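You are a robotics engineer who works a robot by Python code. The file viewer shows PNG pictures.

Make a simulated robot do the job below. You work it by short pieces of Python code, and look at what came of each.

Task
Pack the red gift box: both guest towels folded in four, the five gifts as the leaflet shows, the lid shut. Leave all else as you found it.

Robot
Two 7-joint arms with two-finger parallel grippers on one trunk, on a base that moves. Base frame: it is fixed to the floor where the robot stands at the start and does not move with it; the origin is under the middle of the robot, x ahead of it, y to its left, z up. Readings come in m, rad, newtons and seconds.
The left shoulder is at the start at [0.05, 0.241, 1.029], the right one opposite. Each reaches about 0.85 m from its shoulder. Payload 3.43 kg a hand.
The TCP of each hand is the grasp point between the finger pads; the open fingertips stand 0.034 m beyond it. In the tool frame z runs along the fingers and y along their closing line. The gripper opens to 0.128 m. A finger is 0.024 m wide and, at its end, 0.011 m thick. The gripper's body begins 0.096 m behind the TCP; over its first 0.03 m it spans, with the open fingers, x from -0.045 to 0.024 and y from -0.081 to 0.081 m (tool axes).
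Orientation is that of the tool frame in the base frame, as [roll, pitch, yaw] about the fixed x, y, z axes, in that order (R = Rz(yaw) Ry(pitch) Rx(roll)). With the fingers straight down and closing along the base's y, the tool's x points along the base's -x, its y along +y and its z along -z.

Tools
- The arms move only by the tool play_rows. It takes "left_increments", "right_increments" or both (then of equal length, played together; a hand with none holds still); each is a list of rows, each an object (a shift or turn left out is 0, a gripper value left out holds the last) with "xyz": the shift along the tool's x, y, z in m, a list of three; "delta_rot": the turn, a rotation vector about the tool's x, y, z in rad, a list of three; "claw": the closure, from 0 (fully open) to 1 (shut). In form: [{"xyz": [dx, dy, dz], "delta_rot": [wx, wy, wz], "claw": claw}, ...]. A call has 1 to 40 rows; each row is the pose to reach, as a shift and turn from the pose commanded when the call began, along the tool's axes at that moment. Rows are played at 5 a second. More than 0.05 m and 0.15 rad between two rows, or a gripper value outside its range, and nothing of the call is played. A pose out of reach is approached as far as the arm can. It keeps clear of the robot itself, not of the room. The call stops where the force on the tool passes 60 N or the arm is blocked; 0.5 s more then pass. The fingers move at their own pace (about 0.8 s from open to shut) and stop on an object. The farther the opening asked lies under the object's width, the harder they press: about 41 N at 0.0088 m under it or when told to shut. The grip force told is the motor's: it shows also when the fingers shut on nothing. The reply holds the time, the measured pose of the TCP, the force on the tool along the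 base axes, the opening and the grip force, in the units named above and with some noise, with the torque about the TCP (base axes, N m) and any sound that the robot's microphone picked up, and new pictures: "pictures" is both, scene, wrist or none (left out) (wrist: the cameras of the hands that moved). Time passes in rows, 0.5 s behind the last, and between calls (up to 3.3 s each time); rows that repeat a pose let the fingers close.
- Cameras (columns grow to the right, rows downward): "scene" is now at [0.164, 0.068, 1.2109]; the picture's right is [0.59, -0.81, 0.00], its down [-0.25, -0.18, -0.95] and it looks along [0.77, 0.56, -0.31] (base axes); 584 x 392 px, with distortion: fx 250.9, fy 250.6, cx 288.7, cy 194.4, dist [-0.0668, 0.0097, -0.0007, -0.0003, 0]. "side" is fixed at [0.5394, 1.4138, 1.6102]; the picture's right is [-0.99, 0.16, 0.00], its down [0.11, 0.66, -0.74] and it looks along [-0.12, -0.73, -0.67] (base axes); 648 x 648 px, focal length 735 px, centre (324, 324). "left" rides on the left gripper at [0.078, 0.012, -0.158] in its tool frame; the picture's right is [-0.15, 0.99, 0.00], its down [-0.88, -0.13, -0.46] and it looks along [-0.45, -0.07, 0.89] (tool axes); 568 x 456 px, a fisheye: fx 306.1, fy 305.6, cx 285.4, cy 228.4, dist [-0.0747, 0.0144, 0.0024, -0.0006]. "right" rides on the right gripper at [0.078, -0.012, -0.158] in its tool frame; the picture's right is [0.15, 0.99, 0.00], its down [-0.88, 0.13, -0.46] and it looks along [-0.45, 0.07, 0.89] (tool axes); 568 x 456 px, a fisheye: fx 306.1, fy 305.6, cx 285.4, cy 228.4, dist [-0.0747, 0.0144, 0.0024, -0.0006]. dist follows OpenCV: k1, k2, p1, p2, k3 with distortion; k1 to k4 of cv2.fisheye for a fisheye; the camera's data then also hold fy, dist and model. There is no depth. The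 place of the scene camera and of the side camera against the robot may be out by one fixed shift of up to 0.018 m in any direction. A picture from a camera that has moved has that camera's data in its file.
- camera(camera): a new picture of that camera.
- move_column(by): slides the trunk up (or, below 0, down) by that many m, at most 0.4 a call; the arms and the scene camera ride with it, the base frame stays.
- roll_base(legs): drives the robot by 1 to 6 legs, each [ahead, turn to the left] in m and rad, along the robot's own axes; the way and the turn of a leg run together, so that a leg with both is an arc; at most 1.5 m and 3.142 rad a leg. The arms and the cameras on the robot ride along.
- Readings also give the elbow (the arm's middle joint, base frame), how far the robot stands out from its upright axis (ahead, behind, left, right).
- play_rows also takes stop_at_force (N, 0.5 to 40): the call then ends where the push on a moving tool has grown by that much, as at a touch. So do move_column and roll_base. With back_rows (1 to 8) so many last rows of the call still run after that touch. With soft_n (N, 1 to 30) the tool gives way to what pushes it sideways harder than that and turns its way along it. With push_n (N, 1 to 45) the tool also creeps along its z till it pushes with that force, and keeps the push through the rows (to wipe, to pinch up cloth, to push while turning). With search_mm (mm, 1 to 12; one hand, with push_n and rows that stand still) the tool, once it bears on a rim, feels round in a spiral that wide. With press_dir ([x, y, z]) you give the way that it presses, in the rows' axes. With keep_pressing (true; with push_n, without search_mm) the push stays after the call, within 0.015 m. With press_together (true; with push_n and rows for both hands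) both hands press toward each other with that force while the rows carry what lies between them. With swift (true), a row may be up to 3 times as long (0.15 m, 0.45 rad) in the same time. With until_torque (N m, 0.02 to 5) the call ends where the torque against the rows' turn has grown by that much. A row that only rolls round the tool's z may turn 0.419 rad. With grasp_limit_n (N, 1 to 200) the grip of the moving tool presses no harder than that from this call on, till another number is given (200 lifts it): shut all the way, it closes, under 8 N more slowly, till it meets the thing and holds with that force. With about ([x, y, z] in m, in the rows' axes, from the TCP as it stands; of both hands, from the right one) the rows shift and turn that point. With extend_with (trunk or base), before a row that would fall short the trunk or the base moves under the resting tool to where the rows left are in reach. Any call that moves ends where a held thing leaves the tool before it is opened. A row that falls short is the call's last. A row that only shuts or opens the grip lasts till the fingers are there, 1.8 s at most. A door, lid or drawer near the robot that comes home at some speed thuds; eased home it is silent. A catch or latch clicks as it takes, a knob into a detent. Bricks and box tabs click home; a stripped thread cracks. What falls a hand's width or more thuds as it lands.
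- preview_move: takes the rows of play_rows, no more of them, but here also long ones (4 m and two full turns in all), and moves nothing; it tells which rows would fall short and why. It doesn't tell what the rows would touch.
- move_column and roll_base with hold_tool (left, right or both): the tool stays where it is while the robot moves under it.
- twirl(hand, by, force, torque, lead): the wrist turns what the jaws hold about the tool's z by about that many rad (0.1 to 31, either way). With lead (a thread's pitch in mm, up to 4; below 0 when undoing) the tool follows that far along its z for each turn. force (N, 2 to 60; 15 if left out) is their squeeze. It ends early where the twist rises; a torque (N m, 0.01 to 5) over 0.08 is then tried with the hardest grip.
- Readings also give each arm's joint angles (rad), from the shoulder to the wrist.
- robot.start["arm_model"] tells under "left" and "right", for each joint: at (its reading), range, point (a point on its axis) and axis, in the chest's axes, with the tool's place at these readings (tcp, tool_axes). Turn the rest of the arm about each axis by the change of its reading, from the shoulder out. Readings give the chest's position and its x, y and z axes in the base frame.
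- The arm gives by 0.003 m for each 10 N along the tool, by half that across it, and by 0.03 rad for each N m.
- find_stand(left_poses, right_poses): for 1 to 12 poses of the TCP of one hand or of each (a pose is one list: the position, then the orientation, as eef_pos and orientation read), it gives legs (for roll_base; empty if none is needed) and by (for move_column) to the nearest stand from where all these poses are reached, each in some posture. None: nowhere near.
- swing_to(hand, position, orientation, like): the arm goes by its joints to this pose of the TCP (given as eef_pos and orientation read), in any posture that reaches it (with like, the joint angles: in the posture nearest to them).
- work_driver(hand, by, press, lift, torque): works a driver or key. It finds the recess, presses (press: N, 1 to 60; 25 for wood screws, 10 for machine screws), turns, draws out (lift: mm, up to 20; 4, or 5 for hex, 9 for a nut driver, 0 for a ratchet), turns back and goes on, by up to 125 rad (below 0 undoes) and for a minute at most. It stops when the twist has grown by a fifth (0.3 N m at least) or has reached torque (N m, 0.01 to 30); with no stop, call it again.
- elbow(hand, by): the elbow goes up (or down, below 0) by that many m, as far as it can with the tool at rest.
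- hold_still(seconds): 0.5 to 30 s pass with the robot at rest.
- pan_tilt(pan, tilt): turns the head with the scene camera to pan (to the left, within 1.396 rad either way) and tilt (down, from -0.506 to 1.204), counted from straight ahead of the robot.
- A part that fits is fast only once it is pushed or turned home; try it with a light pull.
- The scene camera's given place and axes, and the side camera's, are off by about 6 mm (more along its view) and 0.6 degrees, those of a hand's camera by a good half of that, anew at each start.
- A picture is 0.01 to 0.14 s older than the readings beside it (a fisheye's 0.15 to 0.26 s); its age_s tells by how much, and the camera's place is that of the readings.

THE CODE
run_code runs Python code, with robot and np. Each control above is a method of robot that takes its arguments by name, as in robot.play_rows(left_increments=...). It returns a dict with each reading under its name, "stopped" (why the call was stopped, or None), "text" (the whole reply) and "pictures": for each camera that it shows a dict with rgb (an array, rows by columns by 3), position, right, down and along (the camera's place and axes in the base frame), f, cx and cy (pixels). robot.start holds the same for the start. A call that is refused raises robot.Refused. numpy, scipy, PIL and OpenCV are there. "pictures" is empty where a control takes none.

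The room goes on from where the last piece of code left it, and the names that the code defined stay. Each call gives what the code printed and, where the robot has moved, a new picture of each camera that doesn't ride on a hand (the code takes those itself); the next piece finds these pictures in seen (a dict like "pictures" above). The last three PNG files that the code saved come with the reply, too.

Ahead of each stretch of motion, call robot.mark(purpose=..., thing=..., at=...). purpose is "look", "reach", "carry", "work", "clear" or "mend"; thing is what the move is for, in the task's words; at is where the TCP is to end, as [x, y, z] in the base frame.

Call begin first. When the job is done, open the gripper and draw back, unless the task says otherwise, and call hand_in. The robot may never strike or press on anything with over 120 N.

Request:
begin()

```text
The code runs in /workdir/runs/start0.
time_s: 0.0
left_eef_pos: [0.2555, 0.2716, 1.191]
left_orientation: [-3.14, 0.0, -3.14]
left_ft_force: [-0.1, -1.0, -0.1]
left_wrist_torque: [0.01, 0.0, 0.03]
left_gripper_width: 0.1282
left_gripper_force: 0.0
left_joint angles: [0.115, 2.491, 0.679, 1.621, -0.454, 2.011, -2.517]
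left_elbow: [0.0329, 0.4207, 1.2837]
right_eef_pos: [0.3699, 0.0434, 1.1703]
right_orientation: [-3.14, 0.0, -3.141]
right_ft_force: [0.2, 0.2, 1.1]
right_wrist_torque: [0.0, 0.01, -0.01]
right_gripper_width: 0.1283
right_gripper_force: 0.1
right_joint angles: [2.452, -0.096, -1.602, 0.867, 2.367, -2.011, 1.136]
right_elbow: [0.2454, -0.191, 1.2629]
trunk travel left (down, up): [-0.2, 0.201]
robot x, y, heading: [0.0011, -0.0017, -0.0]
stands out: [0.415, 0.28, 0.493, 0.296]
chest position: [0.0002, -0.0002, 1.0284]
chest axes: [[1.0, 0.0, 0.0], [0.0, 1.0, 0.0], [0.0, 0.0, 1.0]]
head pan, tilt: [0.627, 0.316]
at 0 s; pictures: scene, side
```

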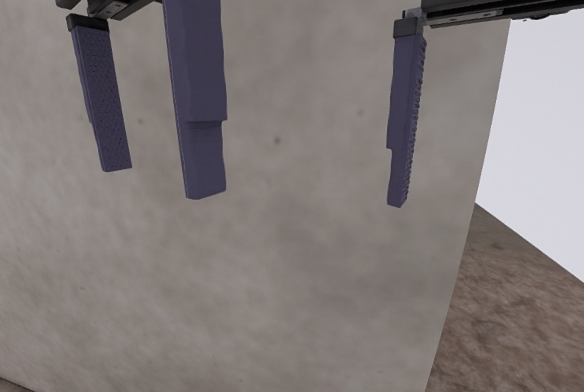

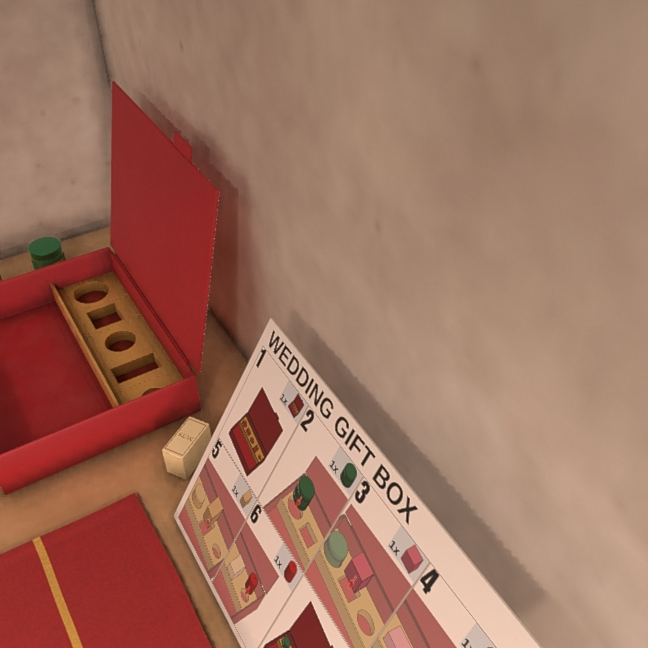

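```python
import json
s=robot.start
for k,v in s.items():
    if k=='pictures':
        for c,p in v.items():
            print(c,{kk:(vv if kk!='rgb' else vv.shape) for kk,vv in p.items()})
    else: print(k,v)
print([m for m in dir(robot) if not m.startswith('_')])
from PIL import Image
for c in ['left','right']:
    r=robot.camera(camera=c)
    p=r['pictures'][c]
    Image.fromarray(p['rgb']).save(c+'.png')
    print({kk:(vv if kk!='rgb' else vv.shape) for kk,vv in p.items()})
Image.fromarray(s['pictures']['side']['rgb']).resize((1296,1296),Image.LANCZOS).save('side.png')
```

```text
stopped None
text time_s: 0.0
left_eef_pos: [0.2555, 0.2716, 1.191]
left_orientation: [-3.14, 0.0, -3.14]
left_ft_force: [-0.1, -1.0, -0.1]
left_wrist_torque: [0.01, 0.0, 0.03]
left_gripper_width: 0.1282
left_gripper_force: 0.0
left_joint angles: [0.115, 2.491, 0.679, 1.621, -0.454, 2.011, -2.517]
left_elbow: [0.0329, 0.4207, 1.2837]
right_eef_pos: [0.3699, 0.0434, 1.1703]
right_orientation: [-3.14, 0.0, -3.141]
right_ft_force: [0.2, 0.2, 1.1]
right_wrist_torque: [0.0, 0.01, -0.01]
right_gripper_width: 0.1283
right_gripper_force: 0.1
right_joint angles: [2.452, -0.096, -1.602, 0.867, 2.367, -2.011, 1.136]
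right_elbow: [0.2454, -0.191, 1.2629]
trunk travel left (down, up): [-0.2, 0.201]
robot x, y, heading: [0.0011, -0.0017, -0.0]
stands out: [0.415, 0.28, 0.493, 0.296]
chest position: [0.0002, -0.0002, 1.0284]
chest axes: [[1.0, 0.0, 0.0], [0.0, 1.0, 0.0], [0.0, 0.0, 1.0]]
head pan, tilt: [0.627, 0.316]
time_s 0.0
left_eef_pos [0.2555, 0.2716, 1.191]
left_orientation [-3.14, 0.0, -3.14]
left_ft_force [-0.1, -1.0, -0.1]
left_wrist_torque [0.01, 0.0, 0.03]
left_gripper_width 0.1282
left_gripper_force 0.0
left_joint angles [0.115, 2.491, 0.679, 1.621, -0.454, 2.011, -2.517]
left_elbow [0.0329, 0.4207, 1.2837]
right_eef_pos [0.3699, 0.0434, 1.1703]
right_orientation [-3.14, 0.0, -3.141]
right_ft_force [0.2, 0.2, 1.1]
right_wrist_torque [0.0, 0.01, -0.01]
right_gripper_width 0.1283
right_gripper_force 0.1
right_joint angles [2.452, -0.096, -1.602, 0.867, 2.367, -2.011, 1.136]
right_elbow [0.2454, -0.191, 1.2629]
trunk travel left (down, up) [-0.2, 0.201]
robot x, y, heading [0.0011, -0.0017, -0.0]
stands out [0.415, 0.28, 0.493, 0.296]
chest position [0.0002, -0.0002, 1.0284]
chest axes [[1.0, 0.0, 0.0], [0.0, 1.0, 0.0], [0.0, 0.0, 1.0]]
head pan, tilt [0.627, 0.316]
scene {'position': array([0.164 , 0.068 , 1.2109]), 'right': array([ 0.5863, -0.8101,  0.    ]), 'down': array([-0.251 , -0.1817, -0.9508]), 'along': array([ 0.7702,  0.5574, -0.3099]), 'f': 250.9, 'cx': 288.7, 'cy': 194.4, 'fy': 250.6, 'dist': array([-0.0668,  0.0097, -0.0007, -0.0003,  0.    ]), 'model': 'radial', 'age_s': 0.117, 'rgb': (392, 584, 3)}
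right {'position': array([0.2925, 0.0315, 1.3273]), 'right': array([-1.471e-01,  9.892e-01, -4.000e-04]), 'down': array([0.8795, 0.131 , 0.4575]), 'along': array([ 0.4526,  0.067 , -0.8892]), 'f': 306.1, 'cx': 285.4, 'cy': 228.4, 'fy': 305.6, 'dist': array([-0.0747,  0.0144,  0.0024, -0.0006]), 'model': 'fisheye', 'age_s': 0.174, 'rgb': (456, 568, 3)}
left {'position': array([0.1781, 0.2815, 1.348 ]), 'right': array([ 1.480e-01,  9.889e-01, -7.000e-04]), 'down': array([ 0.8802, -0.1315,  0.456 ]), 'along': array([ 0.4509, -0.0681, -0.89  ]), 'f': 306.1, 'cx': 285.4, 'cy': 228.4, 'fy': 305.6, 'dist': array([-0.0747,  0.0144,  0.0024, -0.0006]), 'model': 'fisheye', 'age_s': 0.191, 'rgb': (456, 568, 3)}
side {'position': array([0.5394, 1.4138, 1.6102]), 'right': array([-0.9875,  0.1573,  0.    ]), 'down': array([ 0.1057,  0.6634, -0.7407]), 'along': array([-0.1165, -0.7315, -0.6718]), 'f': 735.3, 'cx': 324.0, 'cy': 324.0, 'age_s': 0.124, 'rgb': (648, 648, 3)}
arm_model {'left': {'at': [0.11484, 2.49146, 0.67823, 1.62193, -0.45326, 2.00992, -2.51607], 'range': [[-1.15192, 2.96706], [-0.40143, 2.56563], [-2.56563, 2.56563], [0.03491, 2.51327], [-2.86234, 2.86234], [-2.00713, 2.00713], [-3.00197, 3.00197]], 'point': [[0.05, 0.1768, 0.0], [0.05, 0.2412, 0.0], [0.0415, 0.2974, 0.0735], [0.0363, 0.4188, 0.2545], [0.1057, 0.3795, 0.3116], [0.2554, 0.2715, 0.3984], [0.2554, 0.2715, 0.3434]], 'axis': [[0.0, -1.0, 0.0], [0.9934, 0.0, 0.1146], [0.0912, -0.6053, -0.7907], [0.6773, 0.6198, -0.3963], [-0.7337, 0.5297, -0.4255], [0.5853, 0.8108, 0.0], [-0.0003, 0.0003, 1.0]], 'slides': [False, False, False, False, False, False, False], 'tcp': [0.2554, 0.2714, 0.1624], 'tool_axes': [[-1.0, -0.0002, -0.0003], [-0.0002, 1.0, -0.0003], [0.0003, -0.0003, -1.0]]}, 'right': {'at': [2.45219, -0.09634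, -1.60186, 0.86691, 2.36614, -2.0101, 1.13586], 'range': [[-1.15192, 2.96706], [-0.40143, 2.56563], [-2.56563, 2.56563], [0.03491, 2.51327], [-2.86234, 2.86234], [-2.00713, 2.00713], [-3.00197, 3.00197]], 'point': [[0.05, -0.1767, 0.0], [0.05, -0.2411, 0.0], [0.1089, -0.2322, 0.0714], [0.2455, -0.1914, 0.2362], [0.2923, -0.1241, 0.29], [0.3701, 0.0433, 0.3768], [0.3701, 0.0434, 0.3218]], 'axis': [[0.0, -1.0, 0.0], [0.7716, 0.0, -0.6361], [0.6332, 0.0962, 0.768], [-0.7731, 0.0309, 0.6335], [0.3815, 0.8206, 0.4255], [0.9068, -0.4215, 0.0001], [0.0002, 0.0002, -1.0]], 'slides': [False, False, False, False, False, False, False], 'tcp': [0.3702, 0.0434, 0.1408], 'tool_axes': [[-1.0, 0.0002, -0.0002], [0.0002, 1.0, 0.0002], [0.0002, 0.0002, -1.0]]}}
['Refused', 'start']
{'position': array([0.1781, 0.2815, 1.348 ]), 'right': array([ 1.480e-01,  9.889e-01, -7.000e-04]), 'down': array([ 0.8802, -0.1315,  0.456 ]), 'along': array([ 0.4509, -0.0681, -0.89  ]), 'f': 306.1, 'cx': 285.4, 'cy': 228.4, 'fy': 305.6, 'dist': array([-0.0747,  0.0144,  0.0024, -0.0006]), 'model': 'fisheye', 'age_s': 0.191, 'rgb': (456, 568, 3)}
{'position': array([0.2925, 0.0315, 1.3273]), 'right': array([-1.471e-01,  9.892e-01, -4.000e-04]), 'down': array([0.8795, 0.131 , 0.4575]), 'along': array([ 0.4526,  0.067 , -0.8892]), 'f': 306.1, 'cx': 285.4, 'cy': 228.4, 'fy': 305.6, 'dist': array([-0.0747,  0.0144,  0.0024, -0.0006]), 'model': 'fisheye', 'age_s': 0.174, 'rgb': (456, 568, 3)}
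at 0 s; pictures: left.png, right.png, side.png
```

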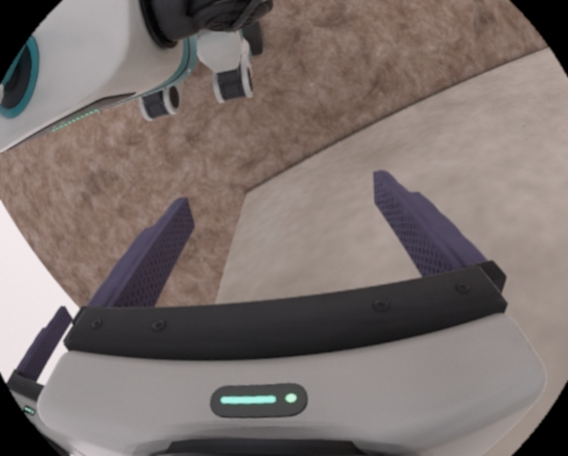

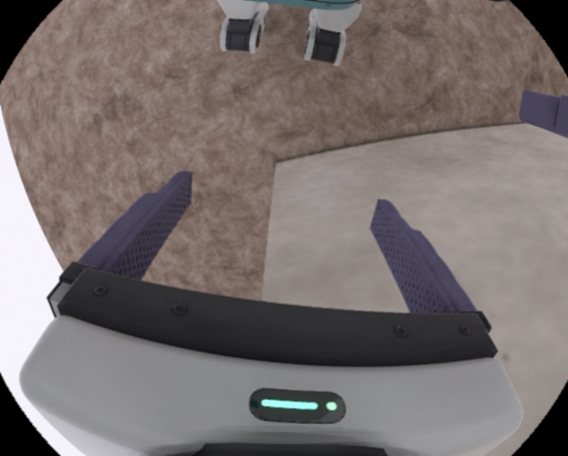

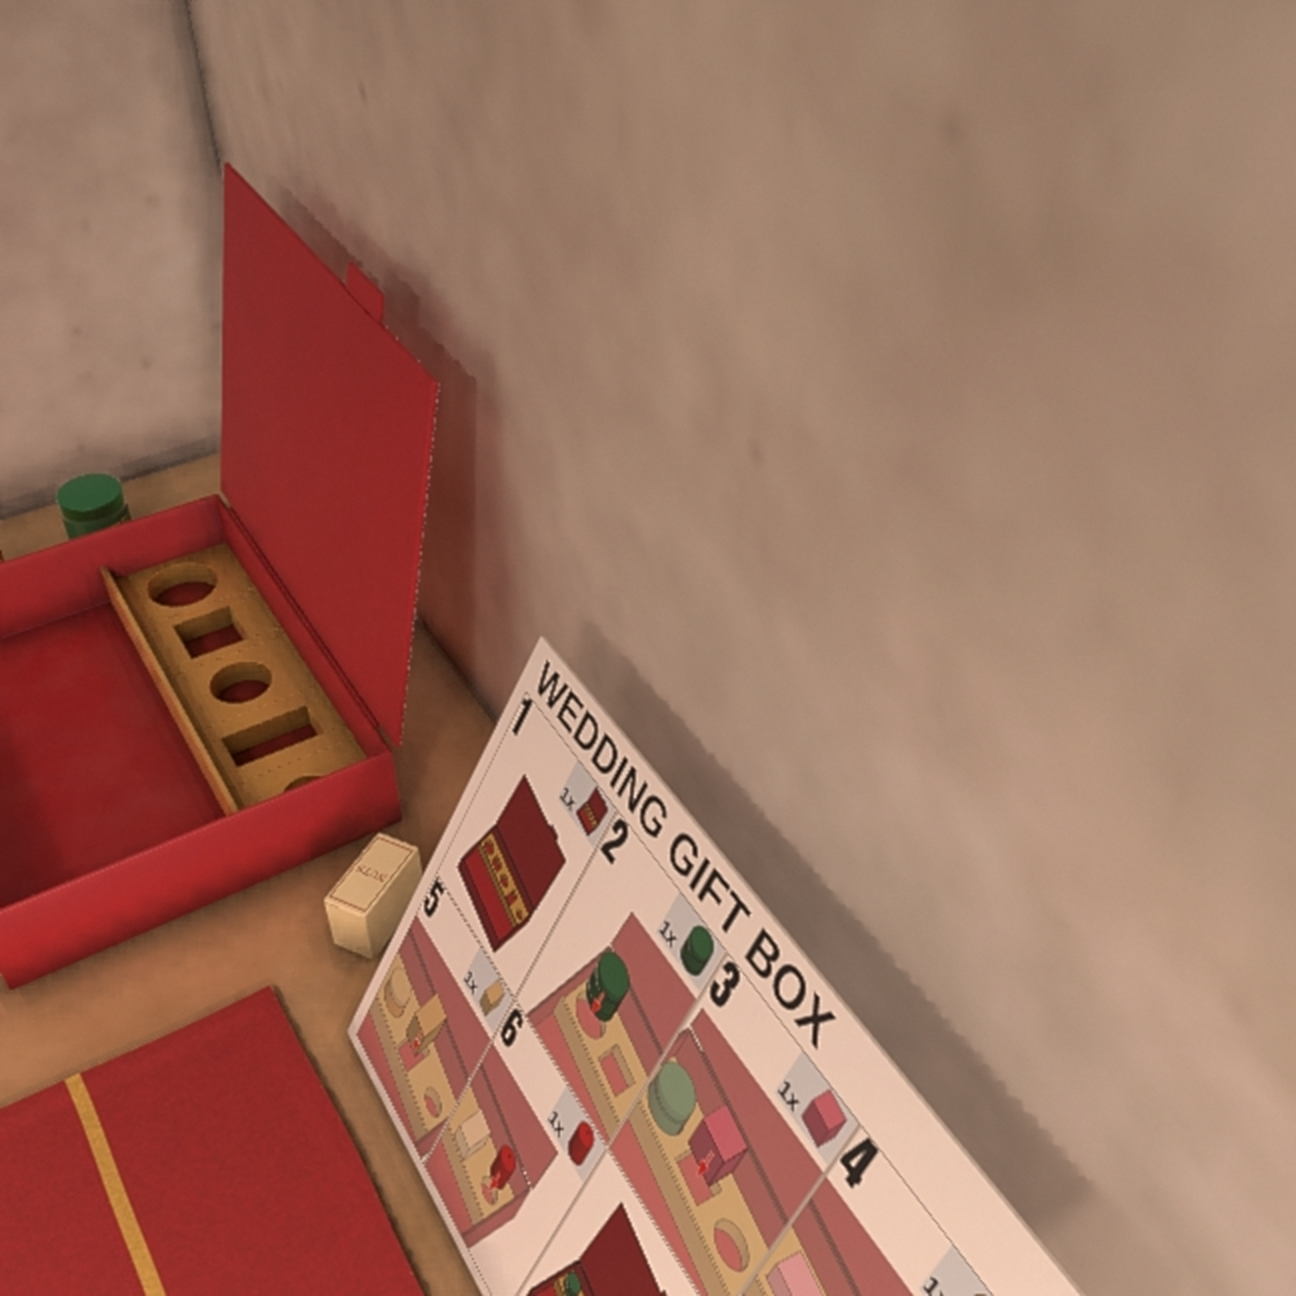

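```python
import cv2, numpy as np
from PIL import Image, ImageDraw
from scipy.spatial.transform import Rotation as Rot
np.set_printoptions(precision=4,suppress=True)
def Kof(p): return np.array([[p['f'],0,p['cx']],[0,p.get('fy',p['f']),p['cy']],[0,0,1.]])
def ray(p,u,v):
    pt=np.array([[[u,v]]],float)
    m=p.get('model')
    if m=='fisheye': n=cv2.fisheye.undistortPoints(pt,Kof(p),np.array(p['dist'],float).reshape(4,1))[0,0]
    elif m=='radial': n=cv2.undistortPointsIter(pt,Kof(p),np.array(p['dist'],float),None,None,(3,100,1e-9))[0,0]
    else: n=np.array([(u-p['cx'])/p['f'],(v-p['cy'])/p['f']])
    d=n[0]*np.array(p['right'])+n[1]*np.array(p['down'])+np.array(p['along'])
    return d/np.linalg.norm(d)
def onz(p,u,v,z):
    d=ray(p,u,v); o=np.array(p['position']); return o+d*(z-o[2])/d[2]
def proj(p,X):
    X=np.atleast_2d(np.array(X,float))-np.array(p['position'])
    c=np.stack([X@p['right'],X@p['down'],X@p['along']],1)
    m=p.get('model')
    if m=='fisheye':
        r=np.hypot(c[:,0],c[:,1])+1e-12; th=np.arctan2(r,c[:,2]); k=p['dist']
        td=th*(1+k[0]*th**2+k[1]*th**4+k[2]*th**6+k[3]*th**8)
        x=c[:,0]/r*td; y=c[:,1]/r*td
    else:
        x=c[:,0]/c[:,2]; y=c[:,1]/c[:,2]
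        if m=='radial':
            k1,k2,p1,p2,k3=p['dist']; r2=x*x+y*y; g=1+k1*r2+k2*r2**2+k3*r2**3
            x,y=x*g+2*p1*x*y+p2*(r2+2*x*x), y*g+p1*(r2+2*y*y)+2*p2*x*y
    return np.stack([x*p['f']+p['cx'],y*p.get('fy',p['f'])+p['cy']],1)
def tri(obs):
    A=np.zeros((3,3));b=np.zeros(3)
    for p,u,v in obs:
        d=ray(p,u,v);M=np.eye(3)-np.outer(d,d);A+=M;b+=M@np.array(p['position'])
    X=np.linalg.solve(A,b)
    return X,[np.round(proj(p,X)[0]-[u,v],1).tolist() for p,u,v in obs]
def cam(c): return robot.camera(camera=c)['pictures'][c]
def save(p,name,box=None,k=2,grid=0,pts=None,gain=1):
    a=p['rgb'] if isinstance(p,dict) else p
    if gain!=1: a=(255*(np.clip(a/255.,0,1))**(1/gain)).astype(np.uint8)
    im=Image.fromarray(a)
    if box is None: box=(0,0,im.width,im.height)
    im=im.crop(box); im=im.resize((int(im.width*k),int(im.height*k)),Image.BICUBIC)
    d=ImageDraw.Draw(im)
    if grid:
        for x in range((box[0]//grid+1)*grid,box[2],grid):
            X=(x-box[0]+.5)*k; d.line([X,0,X,8],fill=(0,255,255)); d.text((X+2,8),str(x),fill=(0,255,255))
            for y in range((box[1]//grid+1)*grid,box[3],grid):
                Y=(y-box[1]+.5)*k; d.ellipse([X-1,Y-1,X+1,Y+1],fill=(0,255,255))
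        for y in range((box[1]//grid+1)*grid,box[3],grid):
            Y=(y-box[1]+.5)*k; d.line([0,Y,8,Y],fill=(0,255,255)); d.text((10,Y-5),str(y),fill=(0,255,255))
    if pts is not None:
        for u,v in pts:
            X=(u-box[0]+.5)*k;Y=(v-box[1]+.5)*k
            d.line([X-5,Y,X+5,Y],fill=(0,255,0));d.line([X,Y-5,X,Y+5],fill=(0,255,0))
    im.save(name)
P0=robot.start['pictures']
L,R,S,SD=P0['left'],P0['right'],P0['scene'],P0['side']
print('corner',onz(L,247,192,0),onz(R,276,161,0))
print('wall',onz(L,545,48,0),onz(L,400,107,0),onz(R,520,124,0))
print('wheel',onz(L,160,115,0),onz(L,233,97,0),onz(R,240,50,0),onz(R,326,60,0))
for uv in [(430,390),(510,25),(477,203),(583,283)]: print(uv,ray(S,*uv))
print(onz(S,477,203,0),onz(S,583,283,0),onz(S,35,390,0),onz(S,0,372,0))
for z in (0.7,0.8,0.9):
    print(z,[onz(SD,*uv,z) for uv in [(0,259),(109,226),(212,310),(247,357),(200,408),(4,493),(137,493),(213,647),(0,554)]])
```

```text
corner [0.6431 0.0278 0.    ] [0.6393 0.0402 0.    ]
wall [-0.1199  1.91    0.    ] [0.3186 0.7913 0.    ] [0.1196 1.3392 0.    ]
wheel [ 0.1861 -0.3119  0.    ] [0.1872 0.0474 0.    ] [ 0.151  -0.1853  0.    ] [0.1456 0.1835 0.    ]
(430, 390) [ 0.6374 -0.0558 -0.7685]
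(510, 25) [ 0.9678 -0.0534  0.2459]
(477, 203) [ 0.9604 -0.0639 -0.2713]
(583, 283) [ 0.8512 -0.333  -0.4056]
[ 4.4503 -0.2172  0.    ] [ 2.7051 -0.9261  0.    ] [0.0554 1.4647 0.    ] [-0.0401  1.7227  0.    ]
0.7 [array([1.0037, 0.1236, 0.7   ]), array([0.7906, 0.0385, 0.7   ]), array([0.5836, 0.3508, 0.7   ]), array([0.5286, 0.4866, 0.7   ]), array([0.6141, 0.5929, 0.7   ]), array([0.9043, 0.7139, 0.7   ]), array([0.7112, 0.7447, 0.7   ]), array([0.6115, 0.9904, 0.7   ]), array([0.8937, 0.8161, 0.7   ])]
0.8 [array([0.9527, 0.2653, 0.8   ]), array([0.763 , 0.1896, 0.8   ]), array([0.5787, 0.4676, 0.8   ]), array([0.5298, 0.5885, 0.8   ]), array([0.6059, 0.6831, 0.8   ]), array([0.8642, 0.7908, 0.8   ]), array([0.6923, 0.8182, 0.8   ]), array([0.6036, 1.0369, 0.8   ]), array([0.8548, 0.8818, 0.8   ])]
0.9 [array([0.9017, 0.4071, 0.9   ]), array([0.7354, 0.3407, 0.9   ]), array([0.5738, 0.5844, 0.9   ]), array([0.531 , 0.6903, 0.9   ]), array([0.5977, 0.7732, 0.9   ]), array([0.8241, 0.8677, 0.9   ]), array([0.6734, 0.8917, 0.9   ]), array([0.5957, 1.0835, 0.9   ]), array([0.8159, 0.9474, 0.9   ])]
at 0 s; pictures: none, as the robot has not moved
```

```python
robot.mark(purpose="look",thing="the way round the wall to the gift box",at=[0.37,0.04,1.17])
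r=robot.pan_tilt(pan=-0.75,tilt=0.55)
S1=r['pictures']['scene']; save(S1,'s.png',k=2,grid=50)
print(r['text'])
```

```text
time_s: 1.9
left_eef_pos: [0.2555, 0.2716, 1.191]
left_orientation: [-3.14, 0.0, -3.14]
left_ft_force: [-0.5, 0.4, 0.2]
left_wrist_torque: [0.01, 0.01, 0.02]
left_gripper_width: 0.1282
left_gripper_force: 0.1
left_joint angles: [0.115, 2.491, 0.679, 1.621, -0.454, 2.011, -2.517]
left_elbow: [0.0329, 0.4207, 1.2837]
right_eef_pos: [0.3698, 0.0434, 1.1703]
right_orientation: [-3.14, 0.0, -3.141]
right_ft_force: [-1.5, -0.5, -0.1]
right_wrist_torque: [0.03, 0.02, -0.06]
right_gripper_width: 0.1283
right_gripper_force: 0.0
right_joint angles: [2.452, -0.096, -1.602, 0.867, 2.367, -2.011, 1.136]
right_elbow: [0.2454, -0.191, 1.2629]
trunk travel left (down, up): [-0.2, 0.201]
robot x, y, heading: [0.0011, -0.0017, -0.0]
stands out: [0.415, 0.28, 0.493, 0.296]
chest position: [0.0002, -0.0002, 1.0284]
chest axes: [[1.0, 0.0, 0.0], [0.0, 1.0, 0.0], [0.0, 0.0, 1.0]]
head pan, tilt: [-0.75, 0.55]
at 2 s; pictures: scene, side, s.png
```

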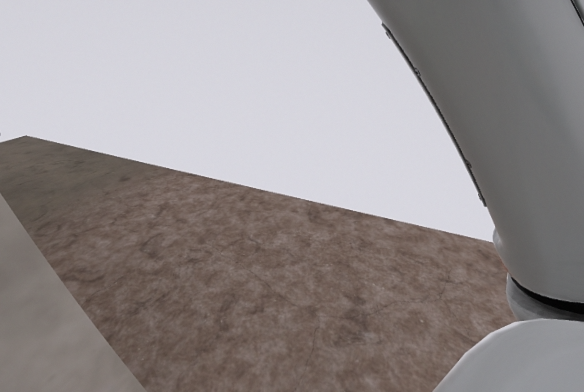

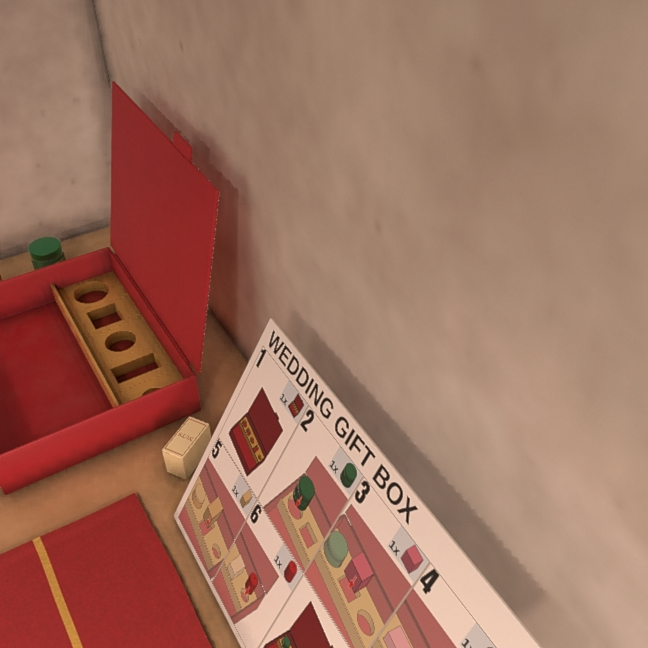

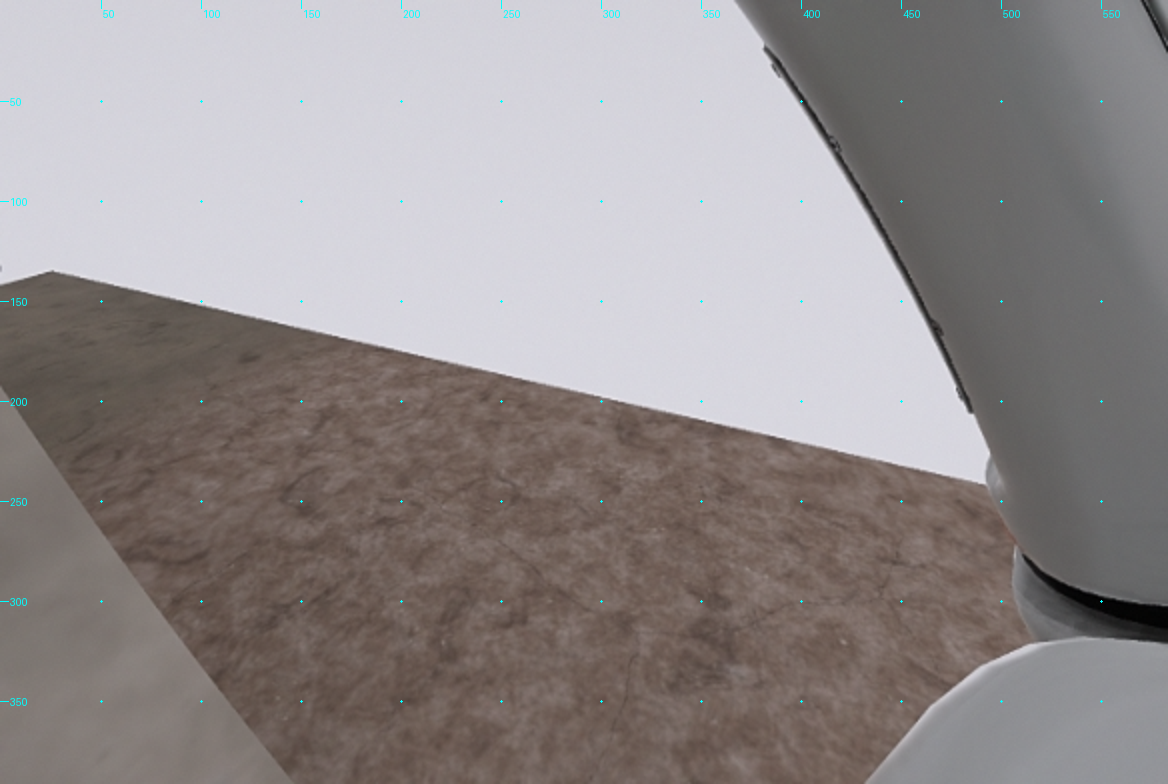

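```python
robot.mark(purpose="reach",thing="the table with the red gift box",at=[1.35,-0.46,1.17])
r=robot.pan_tilt(pan=0.55,tilt=0.5)
r=robot.roll_base(legs=[[0.0,-1.19],[0.30,0],[1.068,1.571]])
S2=r['pictures']['scene']; save(S2,'s.png',k=2,grid=50)
print(r['text'])
L2=cam('left');save(L2,'l.png',k=1.5,grid=50)
```

```text
time_s: 13.9
left_eef_pos: [1.1315, -0.2575, 1.1907]
left_orientation: [-3.141, 0.001, -2.722]
left_ft_force: [0.5, 0.4, 0.2]
left_wrist_torque: [-0.03, -0.03, -0.02]
left_gripper_width: 0.1282
left_gripper_force: 0.1
left_joint angles: [0.115, 2.491, 0.679, 1.623, -0.454, 2.011, -2.515]
left_elbow: [0.8694, -0.2126, 1.2835]
right_eef_pos: [1.329, -0.4197, 1.1693]
right_orientation: [3.141, 0.002, -2.721]
right_ft_force: [-0.1, -0.2, 0.3]
right_wrist_torque: [0.02, -0.02, 0.0]
right_gripper_width: 0.1283
right_gripper_force: 0.1
right_joint angles: [2.45, -0.096, -1.599, 0.867, 2.363, -2.011, 1.138]
right_elbow: [1.31, -0.682, 1.267]
trunk travel left (down, up): [-0.2, 0.201]
robot x, y, heading: [1.0121, -0.6128, 0.422]
stands out: [0.415, 0.28, 0.494, 0.296]
chest position: [1.0091, -0.6107, 1.0284]
chest axes: [[0.9127, 0.4086, 0.0002], [-0.4086, 0.9127, 0.0], [-0.0002, -0.0001, 1.0]]
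head pan, tilt: [0.55, 0.501]
cut short: leg 3
at 14 s; pictures: scene, side, s.png, l.png
```

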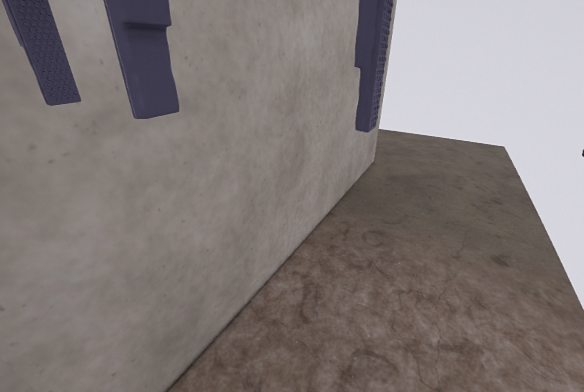

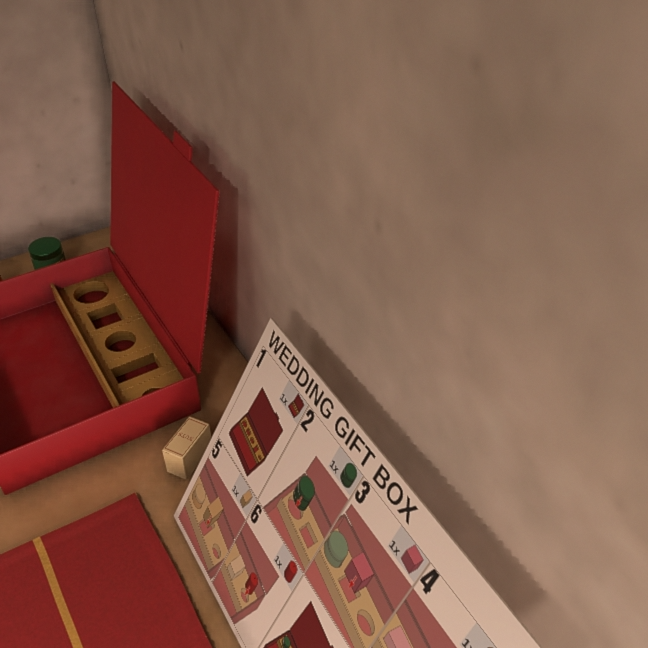

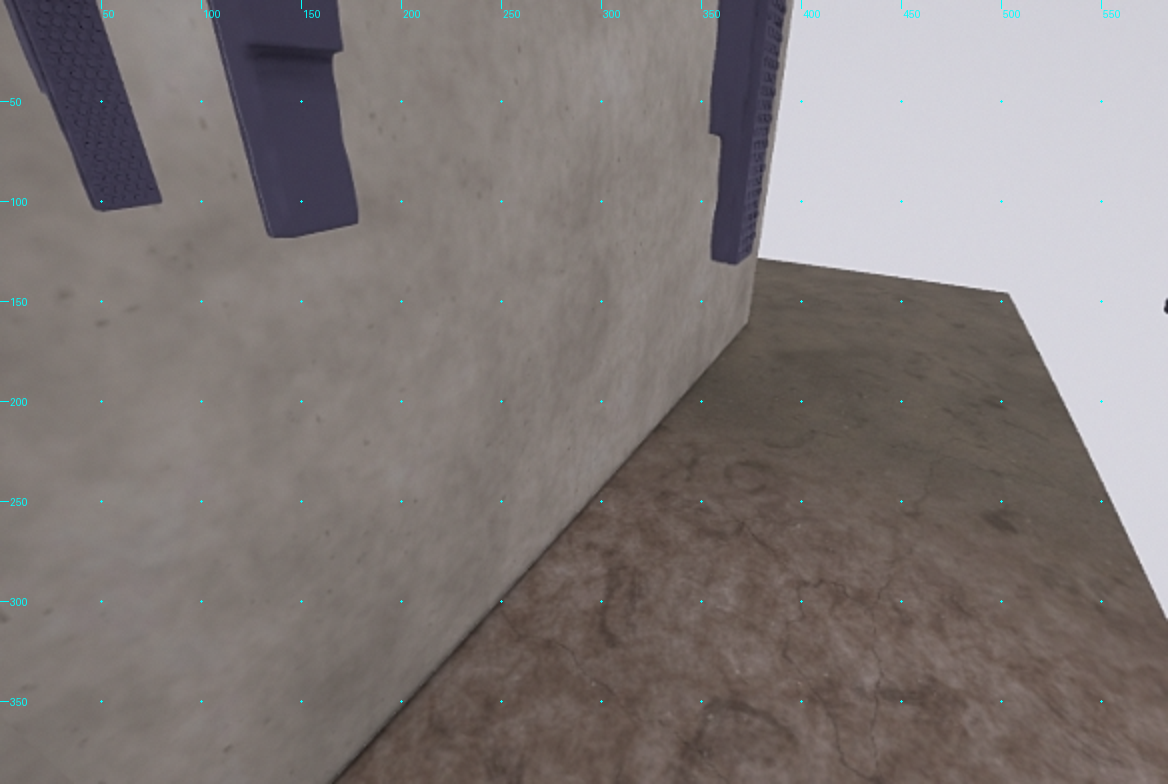

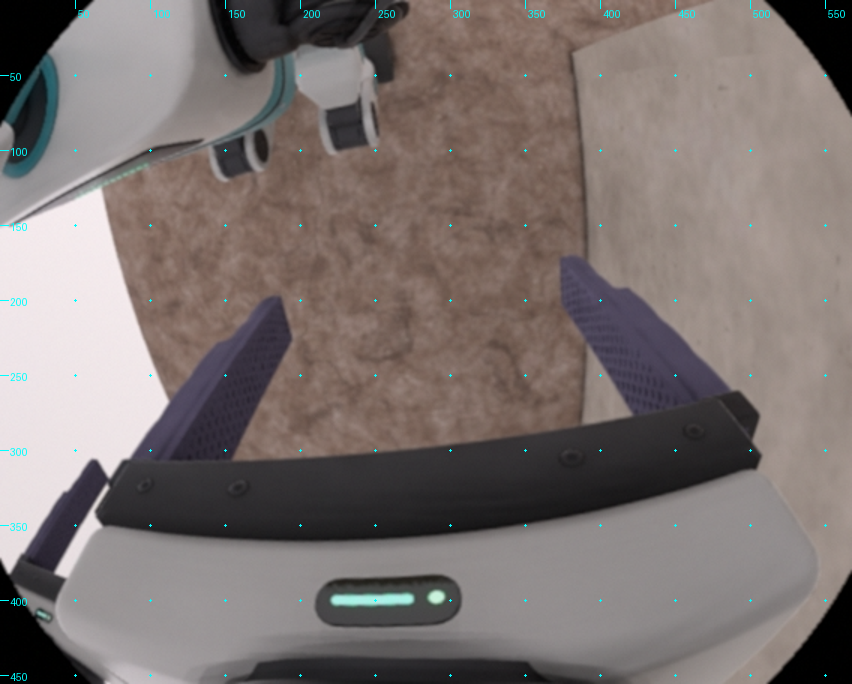

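```python
print(r['stopped'], [k for k in r])
C=np.array([0.64,0.035,0]);a=np.radians(21.8)
def room(X): 
    d=np.array(X)[:2]-C[:2]; return np.array([d@[np.cos(a),np.sin(a)],d@[-np.sin(a),np.cos(a)]])
for uv in [(167,390),(280,267),(373,160),(504,146),(380,129),(583,310)]: X=onz(S2,*uv,0);print(uv,X,room(X))
for uv in [(381,35),(391,160),(388,280)]: X=onz(L2,*uv,0);print(uv,X,room(X))
print(room(r['robot x, y, heading']))
```

```text
None ['stopped', 'text', 'time_s', 'left_eef_pos', 'left_orientation', 'left_ft_force', 'left_wrist_torque', 'left_gripper_width', 'left_gripper_force', 'left_joint angles', 'left_elbow', 'right_eef_pos', 'right_orientation', 'right_ft_force', 'right_wrist_torque', 'right_gripper_width', 'right_gripper_force', 'right_joint angles', 'right_elbow', 'trunk travel left (down, up)', 'robot x, y, heading', 'stands out', 'chest position', 'chest axes', 'head pan, tilt', 'cut short', 'pictures']
(167, 390) [0.9856 0.1875 0.    ] [0.3775 0.0133]
(280, 267) [1.7624 0.5267 0.    ] [1.2247 0.0397]
(373, 160) [3.8315 1.4614 0.    ] [3.493  0.1391]
(504, 146) [6.2421 0.6716 0.    ] [ 5.4379 -1.4893]
(380, 129) [ 5.3132  2.4888 -0.    ] [5.2503 0.5429]
(583, 310) [ 2.9652 -0.7579  0.    ] [ 1.8645 -1.5997]
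(381, 35) [0.6737 0.0538 0.    ] [0.0382 0.0049]
(391, 160) [1.2368 0.289  0.    ] [0.6485 0.0142]
(388, 280) [1.8869 0.5688 0.    ] [1.356  0.0325]
[ 0.1049 -0.7397]
at 14 s; pictures: none, as the robot has not moved
```

```python
r=robot.roll_base(legs=[[1.5,0],[1.5,0]])
S3=r['pictures']['scene']; save(S3,'s.png',k=2,grid=50)
print(r['text'])
L3=cam('left');save(L3,'l.png',k=1.5,grid=50)
```

```text
time_s: 28.0
left_eef_pos: [3.8207, 0.9885, 1.1914]
left_orientation: [3.14, 0.0, -2.697]
left_ft_force: [-0.4, 0.6, 0.2]
left_wrist_torque: [-0.01, 0.02, 0.02]
left_gripper_width: 0.1282
left_gripper_force: 0.1
left_joint angles: [0.115, 2.491, 0.679, 1.621, -0.454, 2.011, -2.515]
left_elbow: [3.5599, 1.0265, 1.284]
right_eef_pos: [4.0224, 0.833, 1.1692]
right_orientation: [-3.141, 0.0, -2.697]
right_ft_force: [-0.7, -0.3, 0.0]
right_wrist_torque: [0.0, 0.04, 0.03]
right_gripper_width: 0.1283
right_gripper_force: 0.1
right_joint angles: [2.45, -0.096, -1.599, 0.867, 2.363, -2.011, 1.138]
right_elbow: [4.0113, 0.5657, 1.2661]
trunk travel left (down, up): [-0.2, 0.201]
robot x, y, heading: [3.7086, 0.6318, 0.445]
stands out: [0.416, 0.28, 0.494, 0.296]
chest position: [3.7073, 0.6352, 1.0302]
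chest axes: [[0.9024, 0.4309, -0.0003], [-0.4309, 0.9024, 0.0], [0.0003, 0.0001, 1.0]]
head pan, tilt: [0.55, 0.501]
at 28 s; pictures: scene, side, s.png, l.png
```

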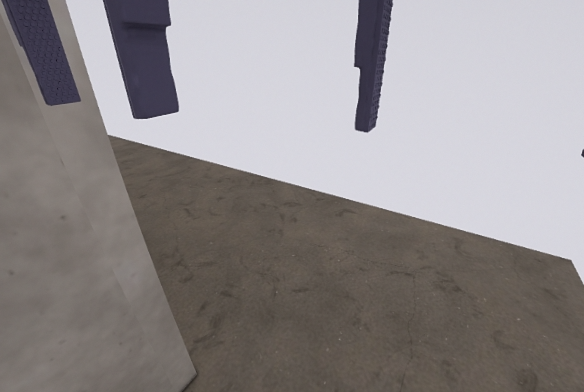

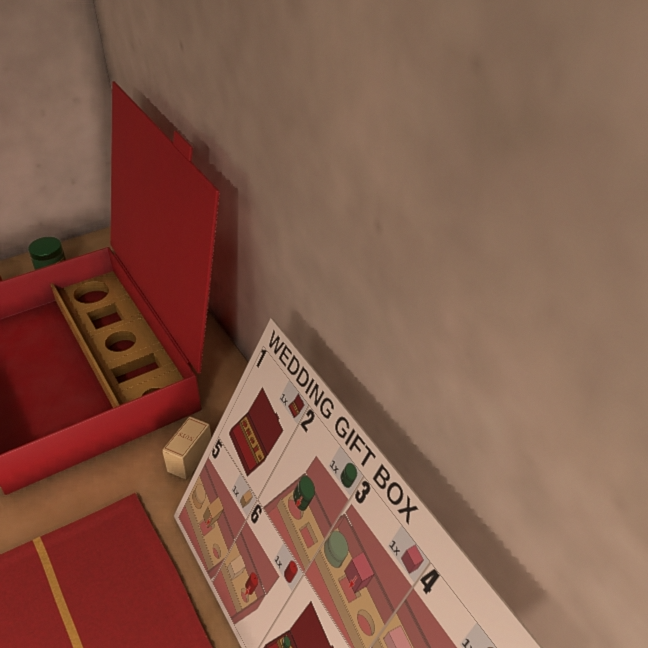

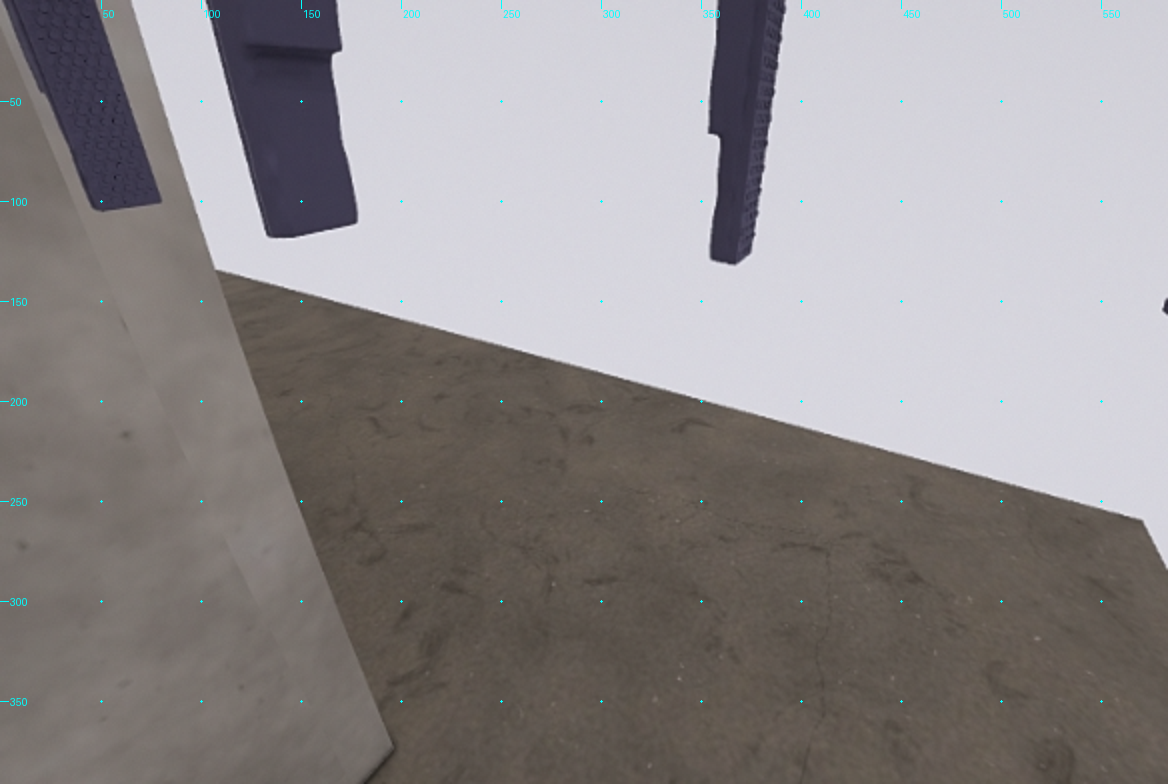

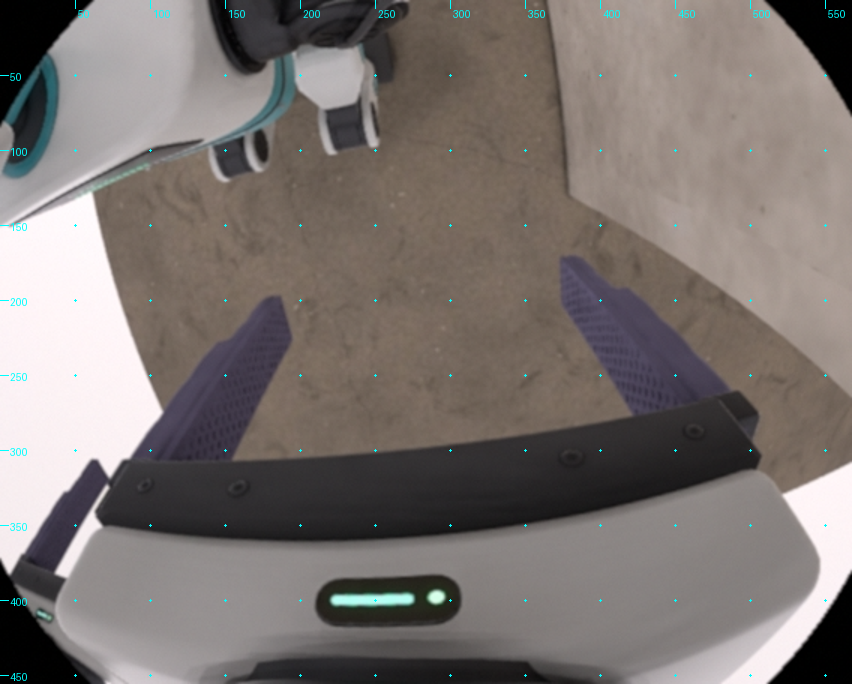

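```python
def loc(X,r):
    x,y,h=r['robot x, y, heading']; d=np.array(X)[:2]-[x,y]; return np.array([d@[np.cos(h),np.sin(h)],d@[-np.sin(h),np.cos(h)]])
for uv in [(196,373),(181,390),(108,135),(571,260)]: X=onz(S3,*uv,0);print(uv,X,loc(X,r))
for uv in [(365,2),(379,129),(567,266)]: X=onz(L3,*uv,0);print(uv,X,loc(X,r))
save(S3,'s.png',box=(0,0,250,392),k=3,gain=0.8)
```

```text
(196, 373) [3.7874 1.4354 0.    ] [0.4171 0.6914]
(181, 390) [3.7141 1.4008 0.    ] [0.336  0.6917]
(108, 135) [3.4427 6.3338 0.    ] [2.2145 5.2612]
(571, 260) [6.1581 0.6826 0.    ] [ 2.2329 -1.0085]
(365, 2) [3.2126 1.1715 0.    ] [-0.2154  0.7006]
(379, 129) [3.7873 1.4249 0.    ] [0.4124 0.682 ]
(567, 266) [4.0197 3.6778 0.    ] [1.592  2.6155]
at 28 s; pictures: s.png
```

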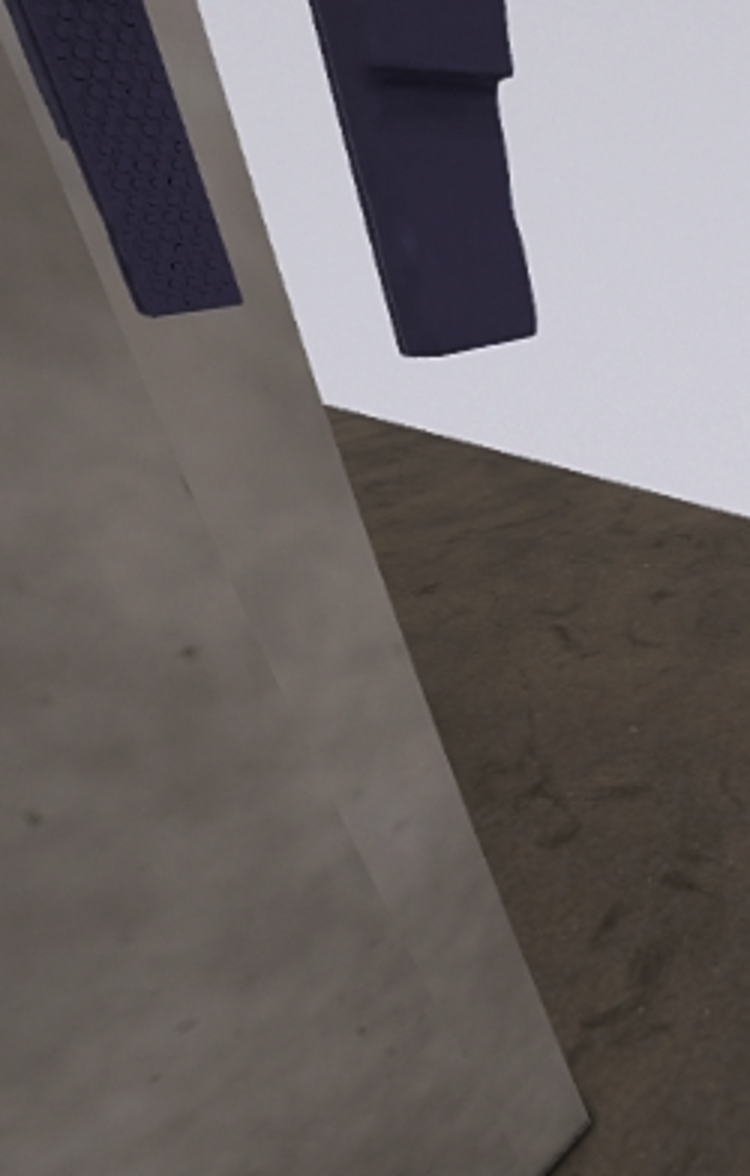

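```python
r=robot.roll_base(legs=[[0.45,0],[0.72*1.571,1.571]])
S4=r['pictures']['scene']; save(S4,'s.png',k=2,grid=50)
print(r['text'])
L4=cam('left');save(L4,'l.png',k=1.5,grid=50)
```

```text
time_s: 36.0
left_eef_pos: [4.0914, 1.8988, 1.1903]
left_orientation: [3.141, -0.001, -1.163]
left_ft_force: [-0.5, 0.1, -0.4]
left_wrist_torque: [0.02, 0.03, 0.02]
left_gripper_width: 0.1282
left_gripper_force: 0.0
left_joint angles: [0.117, 2.489, 0.679, 1.623, -0.454, 2.012, -2.515]
left_elbow: [4.0427, 1.6407, 1.2815]
right_eef_pos: [4.2555, 2.0956, 1.1694]
right_orientation: [-3.141, -0.001, -1.163]
right_ft_force: [-0.4, -1.0, -0.7]
right_wrist_torque: [0.03, 0.02, 0.02]
right_gripper_width: 0.1283
right_gripper_force: 0.1
right_joint angles: [2.45, -0.094, -1.597, 0.873, 2.363, -2.011, 1.14]
right_elbow: [4.5221, 2.0744, 1.2643]
trunk travel left (down, up): [-0.2, 0.201]
robot x, y, heading: [4.4436, 1.7759, 1.977]
stands out: [0.415, 0.28, 0.494, 0.296]
chest position: [4.4425, 1.7726, 1.0285]
chest axes: [[-0.3977, 0.9175, 0.0003], [-0.9175, -0.3977, 0.0], [0.0002, -0.0003, 1.0]]
head pan, tilt: [0.55, 0.501]
cut short: leg 2
at 36 s; pictures: scene, side, s.png, l.png
```

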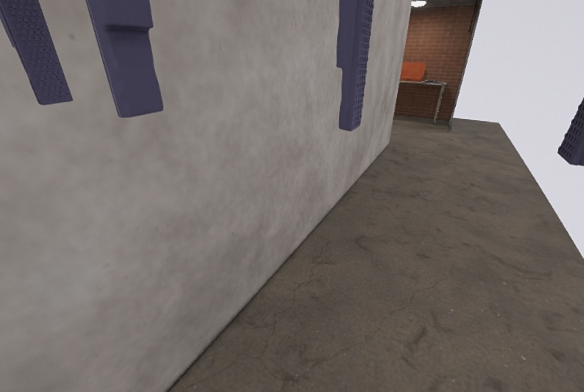

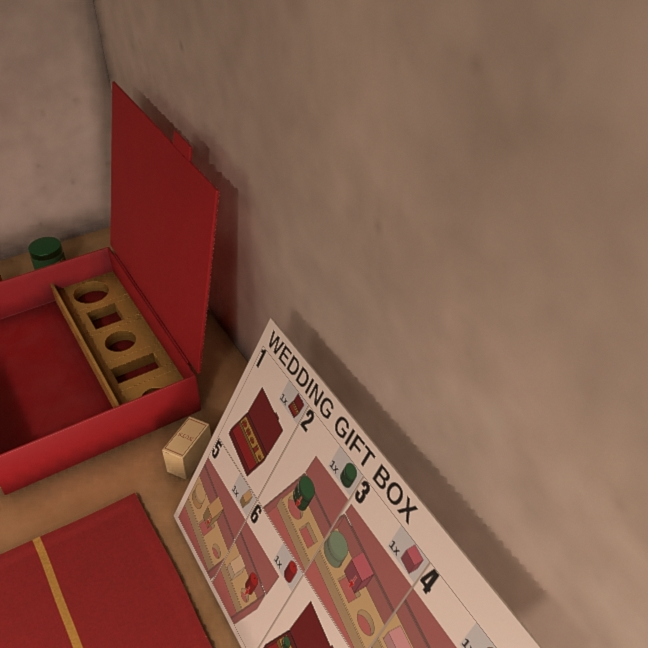

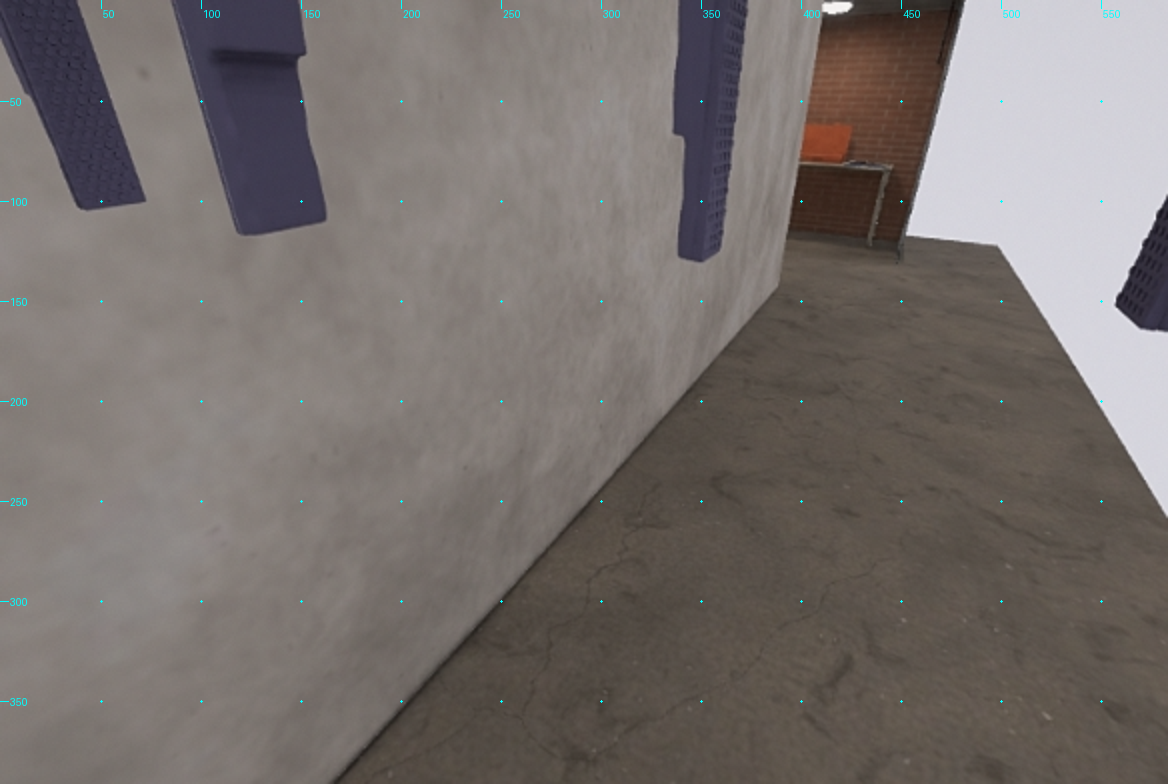

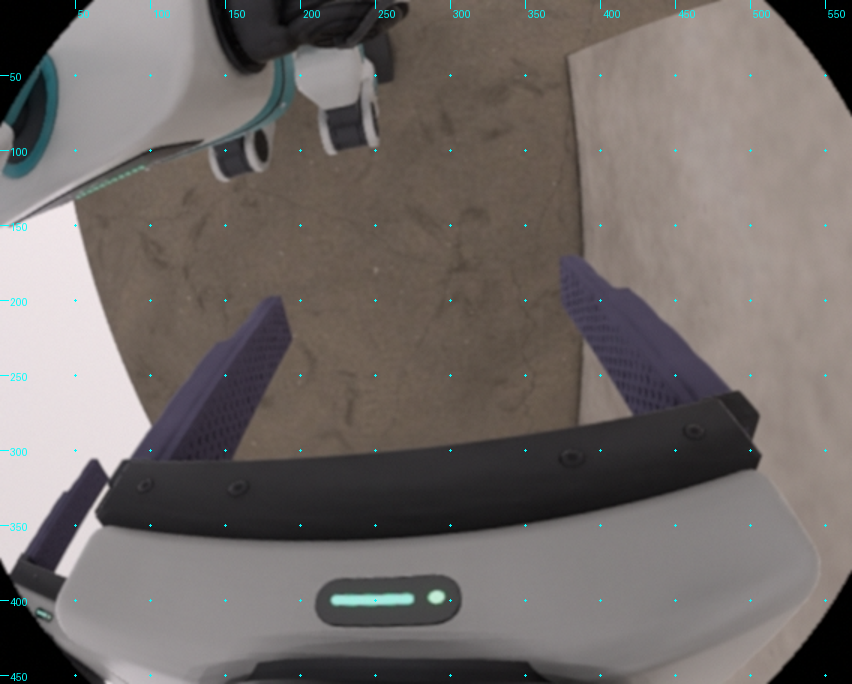

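```python
for uv in [(167,390),(280,267),(388,142),(450,129),(497,122),(583,258)]: X=onz(S4,*uv,0);print(uv,X,loc(X,r),room(X))
for uv in [(378,37),(388,160),(386,280)]: X=onz(L4,*uv,0);print(uv,X,loc(X,r))
save(S4,'s.png',box=(340,0,520,200),k=5,gain=1.3)
save(P0['left'],'l.png',box=(368,0,568,200),k=4)
save(P0['scene'],'s0.png',k=2)
for uv in [(0,0),(0,100),(0,372)]:
    d=ray(S,*uv);o=S['position'];nn=np.array([np.cos(a),np.sin(a),0]);t=((C-o)@nn)/(d@nn);print(room(o+t*d))
```

```text
(167, 390) [3.6439 1.7585 0.    ] [0.3    0.7415] [3.4292 0.4847]
(280, 267) [3.3139 2.5395 0.    ] [1.1478 0.736 ] [3.4128 1.3324]
(388, 142) [2.0109 5.5035 0.    ] [4.3855 0.7619] [3.3037 4.5683]
(450, 129) [2.1596 7.3768 0.    ] [ 6.0476 -0.115 ] [4.1375 6.2524]
(497, 122) [2.4508 9.1631 0.    ] [ 7.5734 -1.0882] [5.0712 7.8028]
(583, 258) [4.5358 4.33   0.    ] [ 2.3098 -1.0938] [5.2122 2.541 ]
(378, 37) [3.7813 1.4551 0.    ] [-0.033   0.7352]
(388, 160) [3.5563 2.0101 0.    ] [0.5657 0.7226]
(386, 280) [3.2818 2.6606 0.    ] [1.2717 0.7177]
[-0.     0.968]
[-0.      1.0695]
[-0.      1.8376]
at 36 s; pictures: s.png, l.png, s0.png
```

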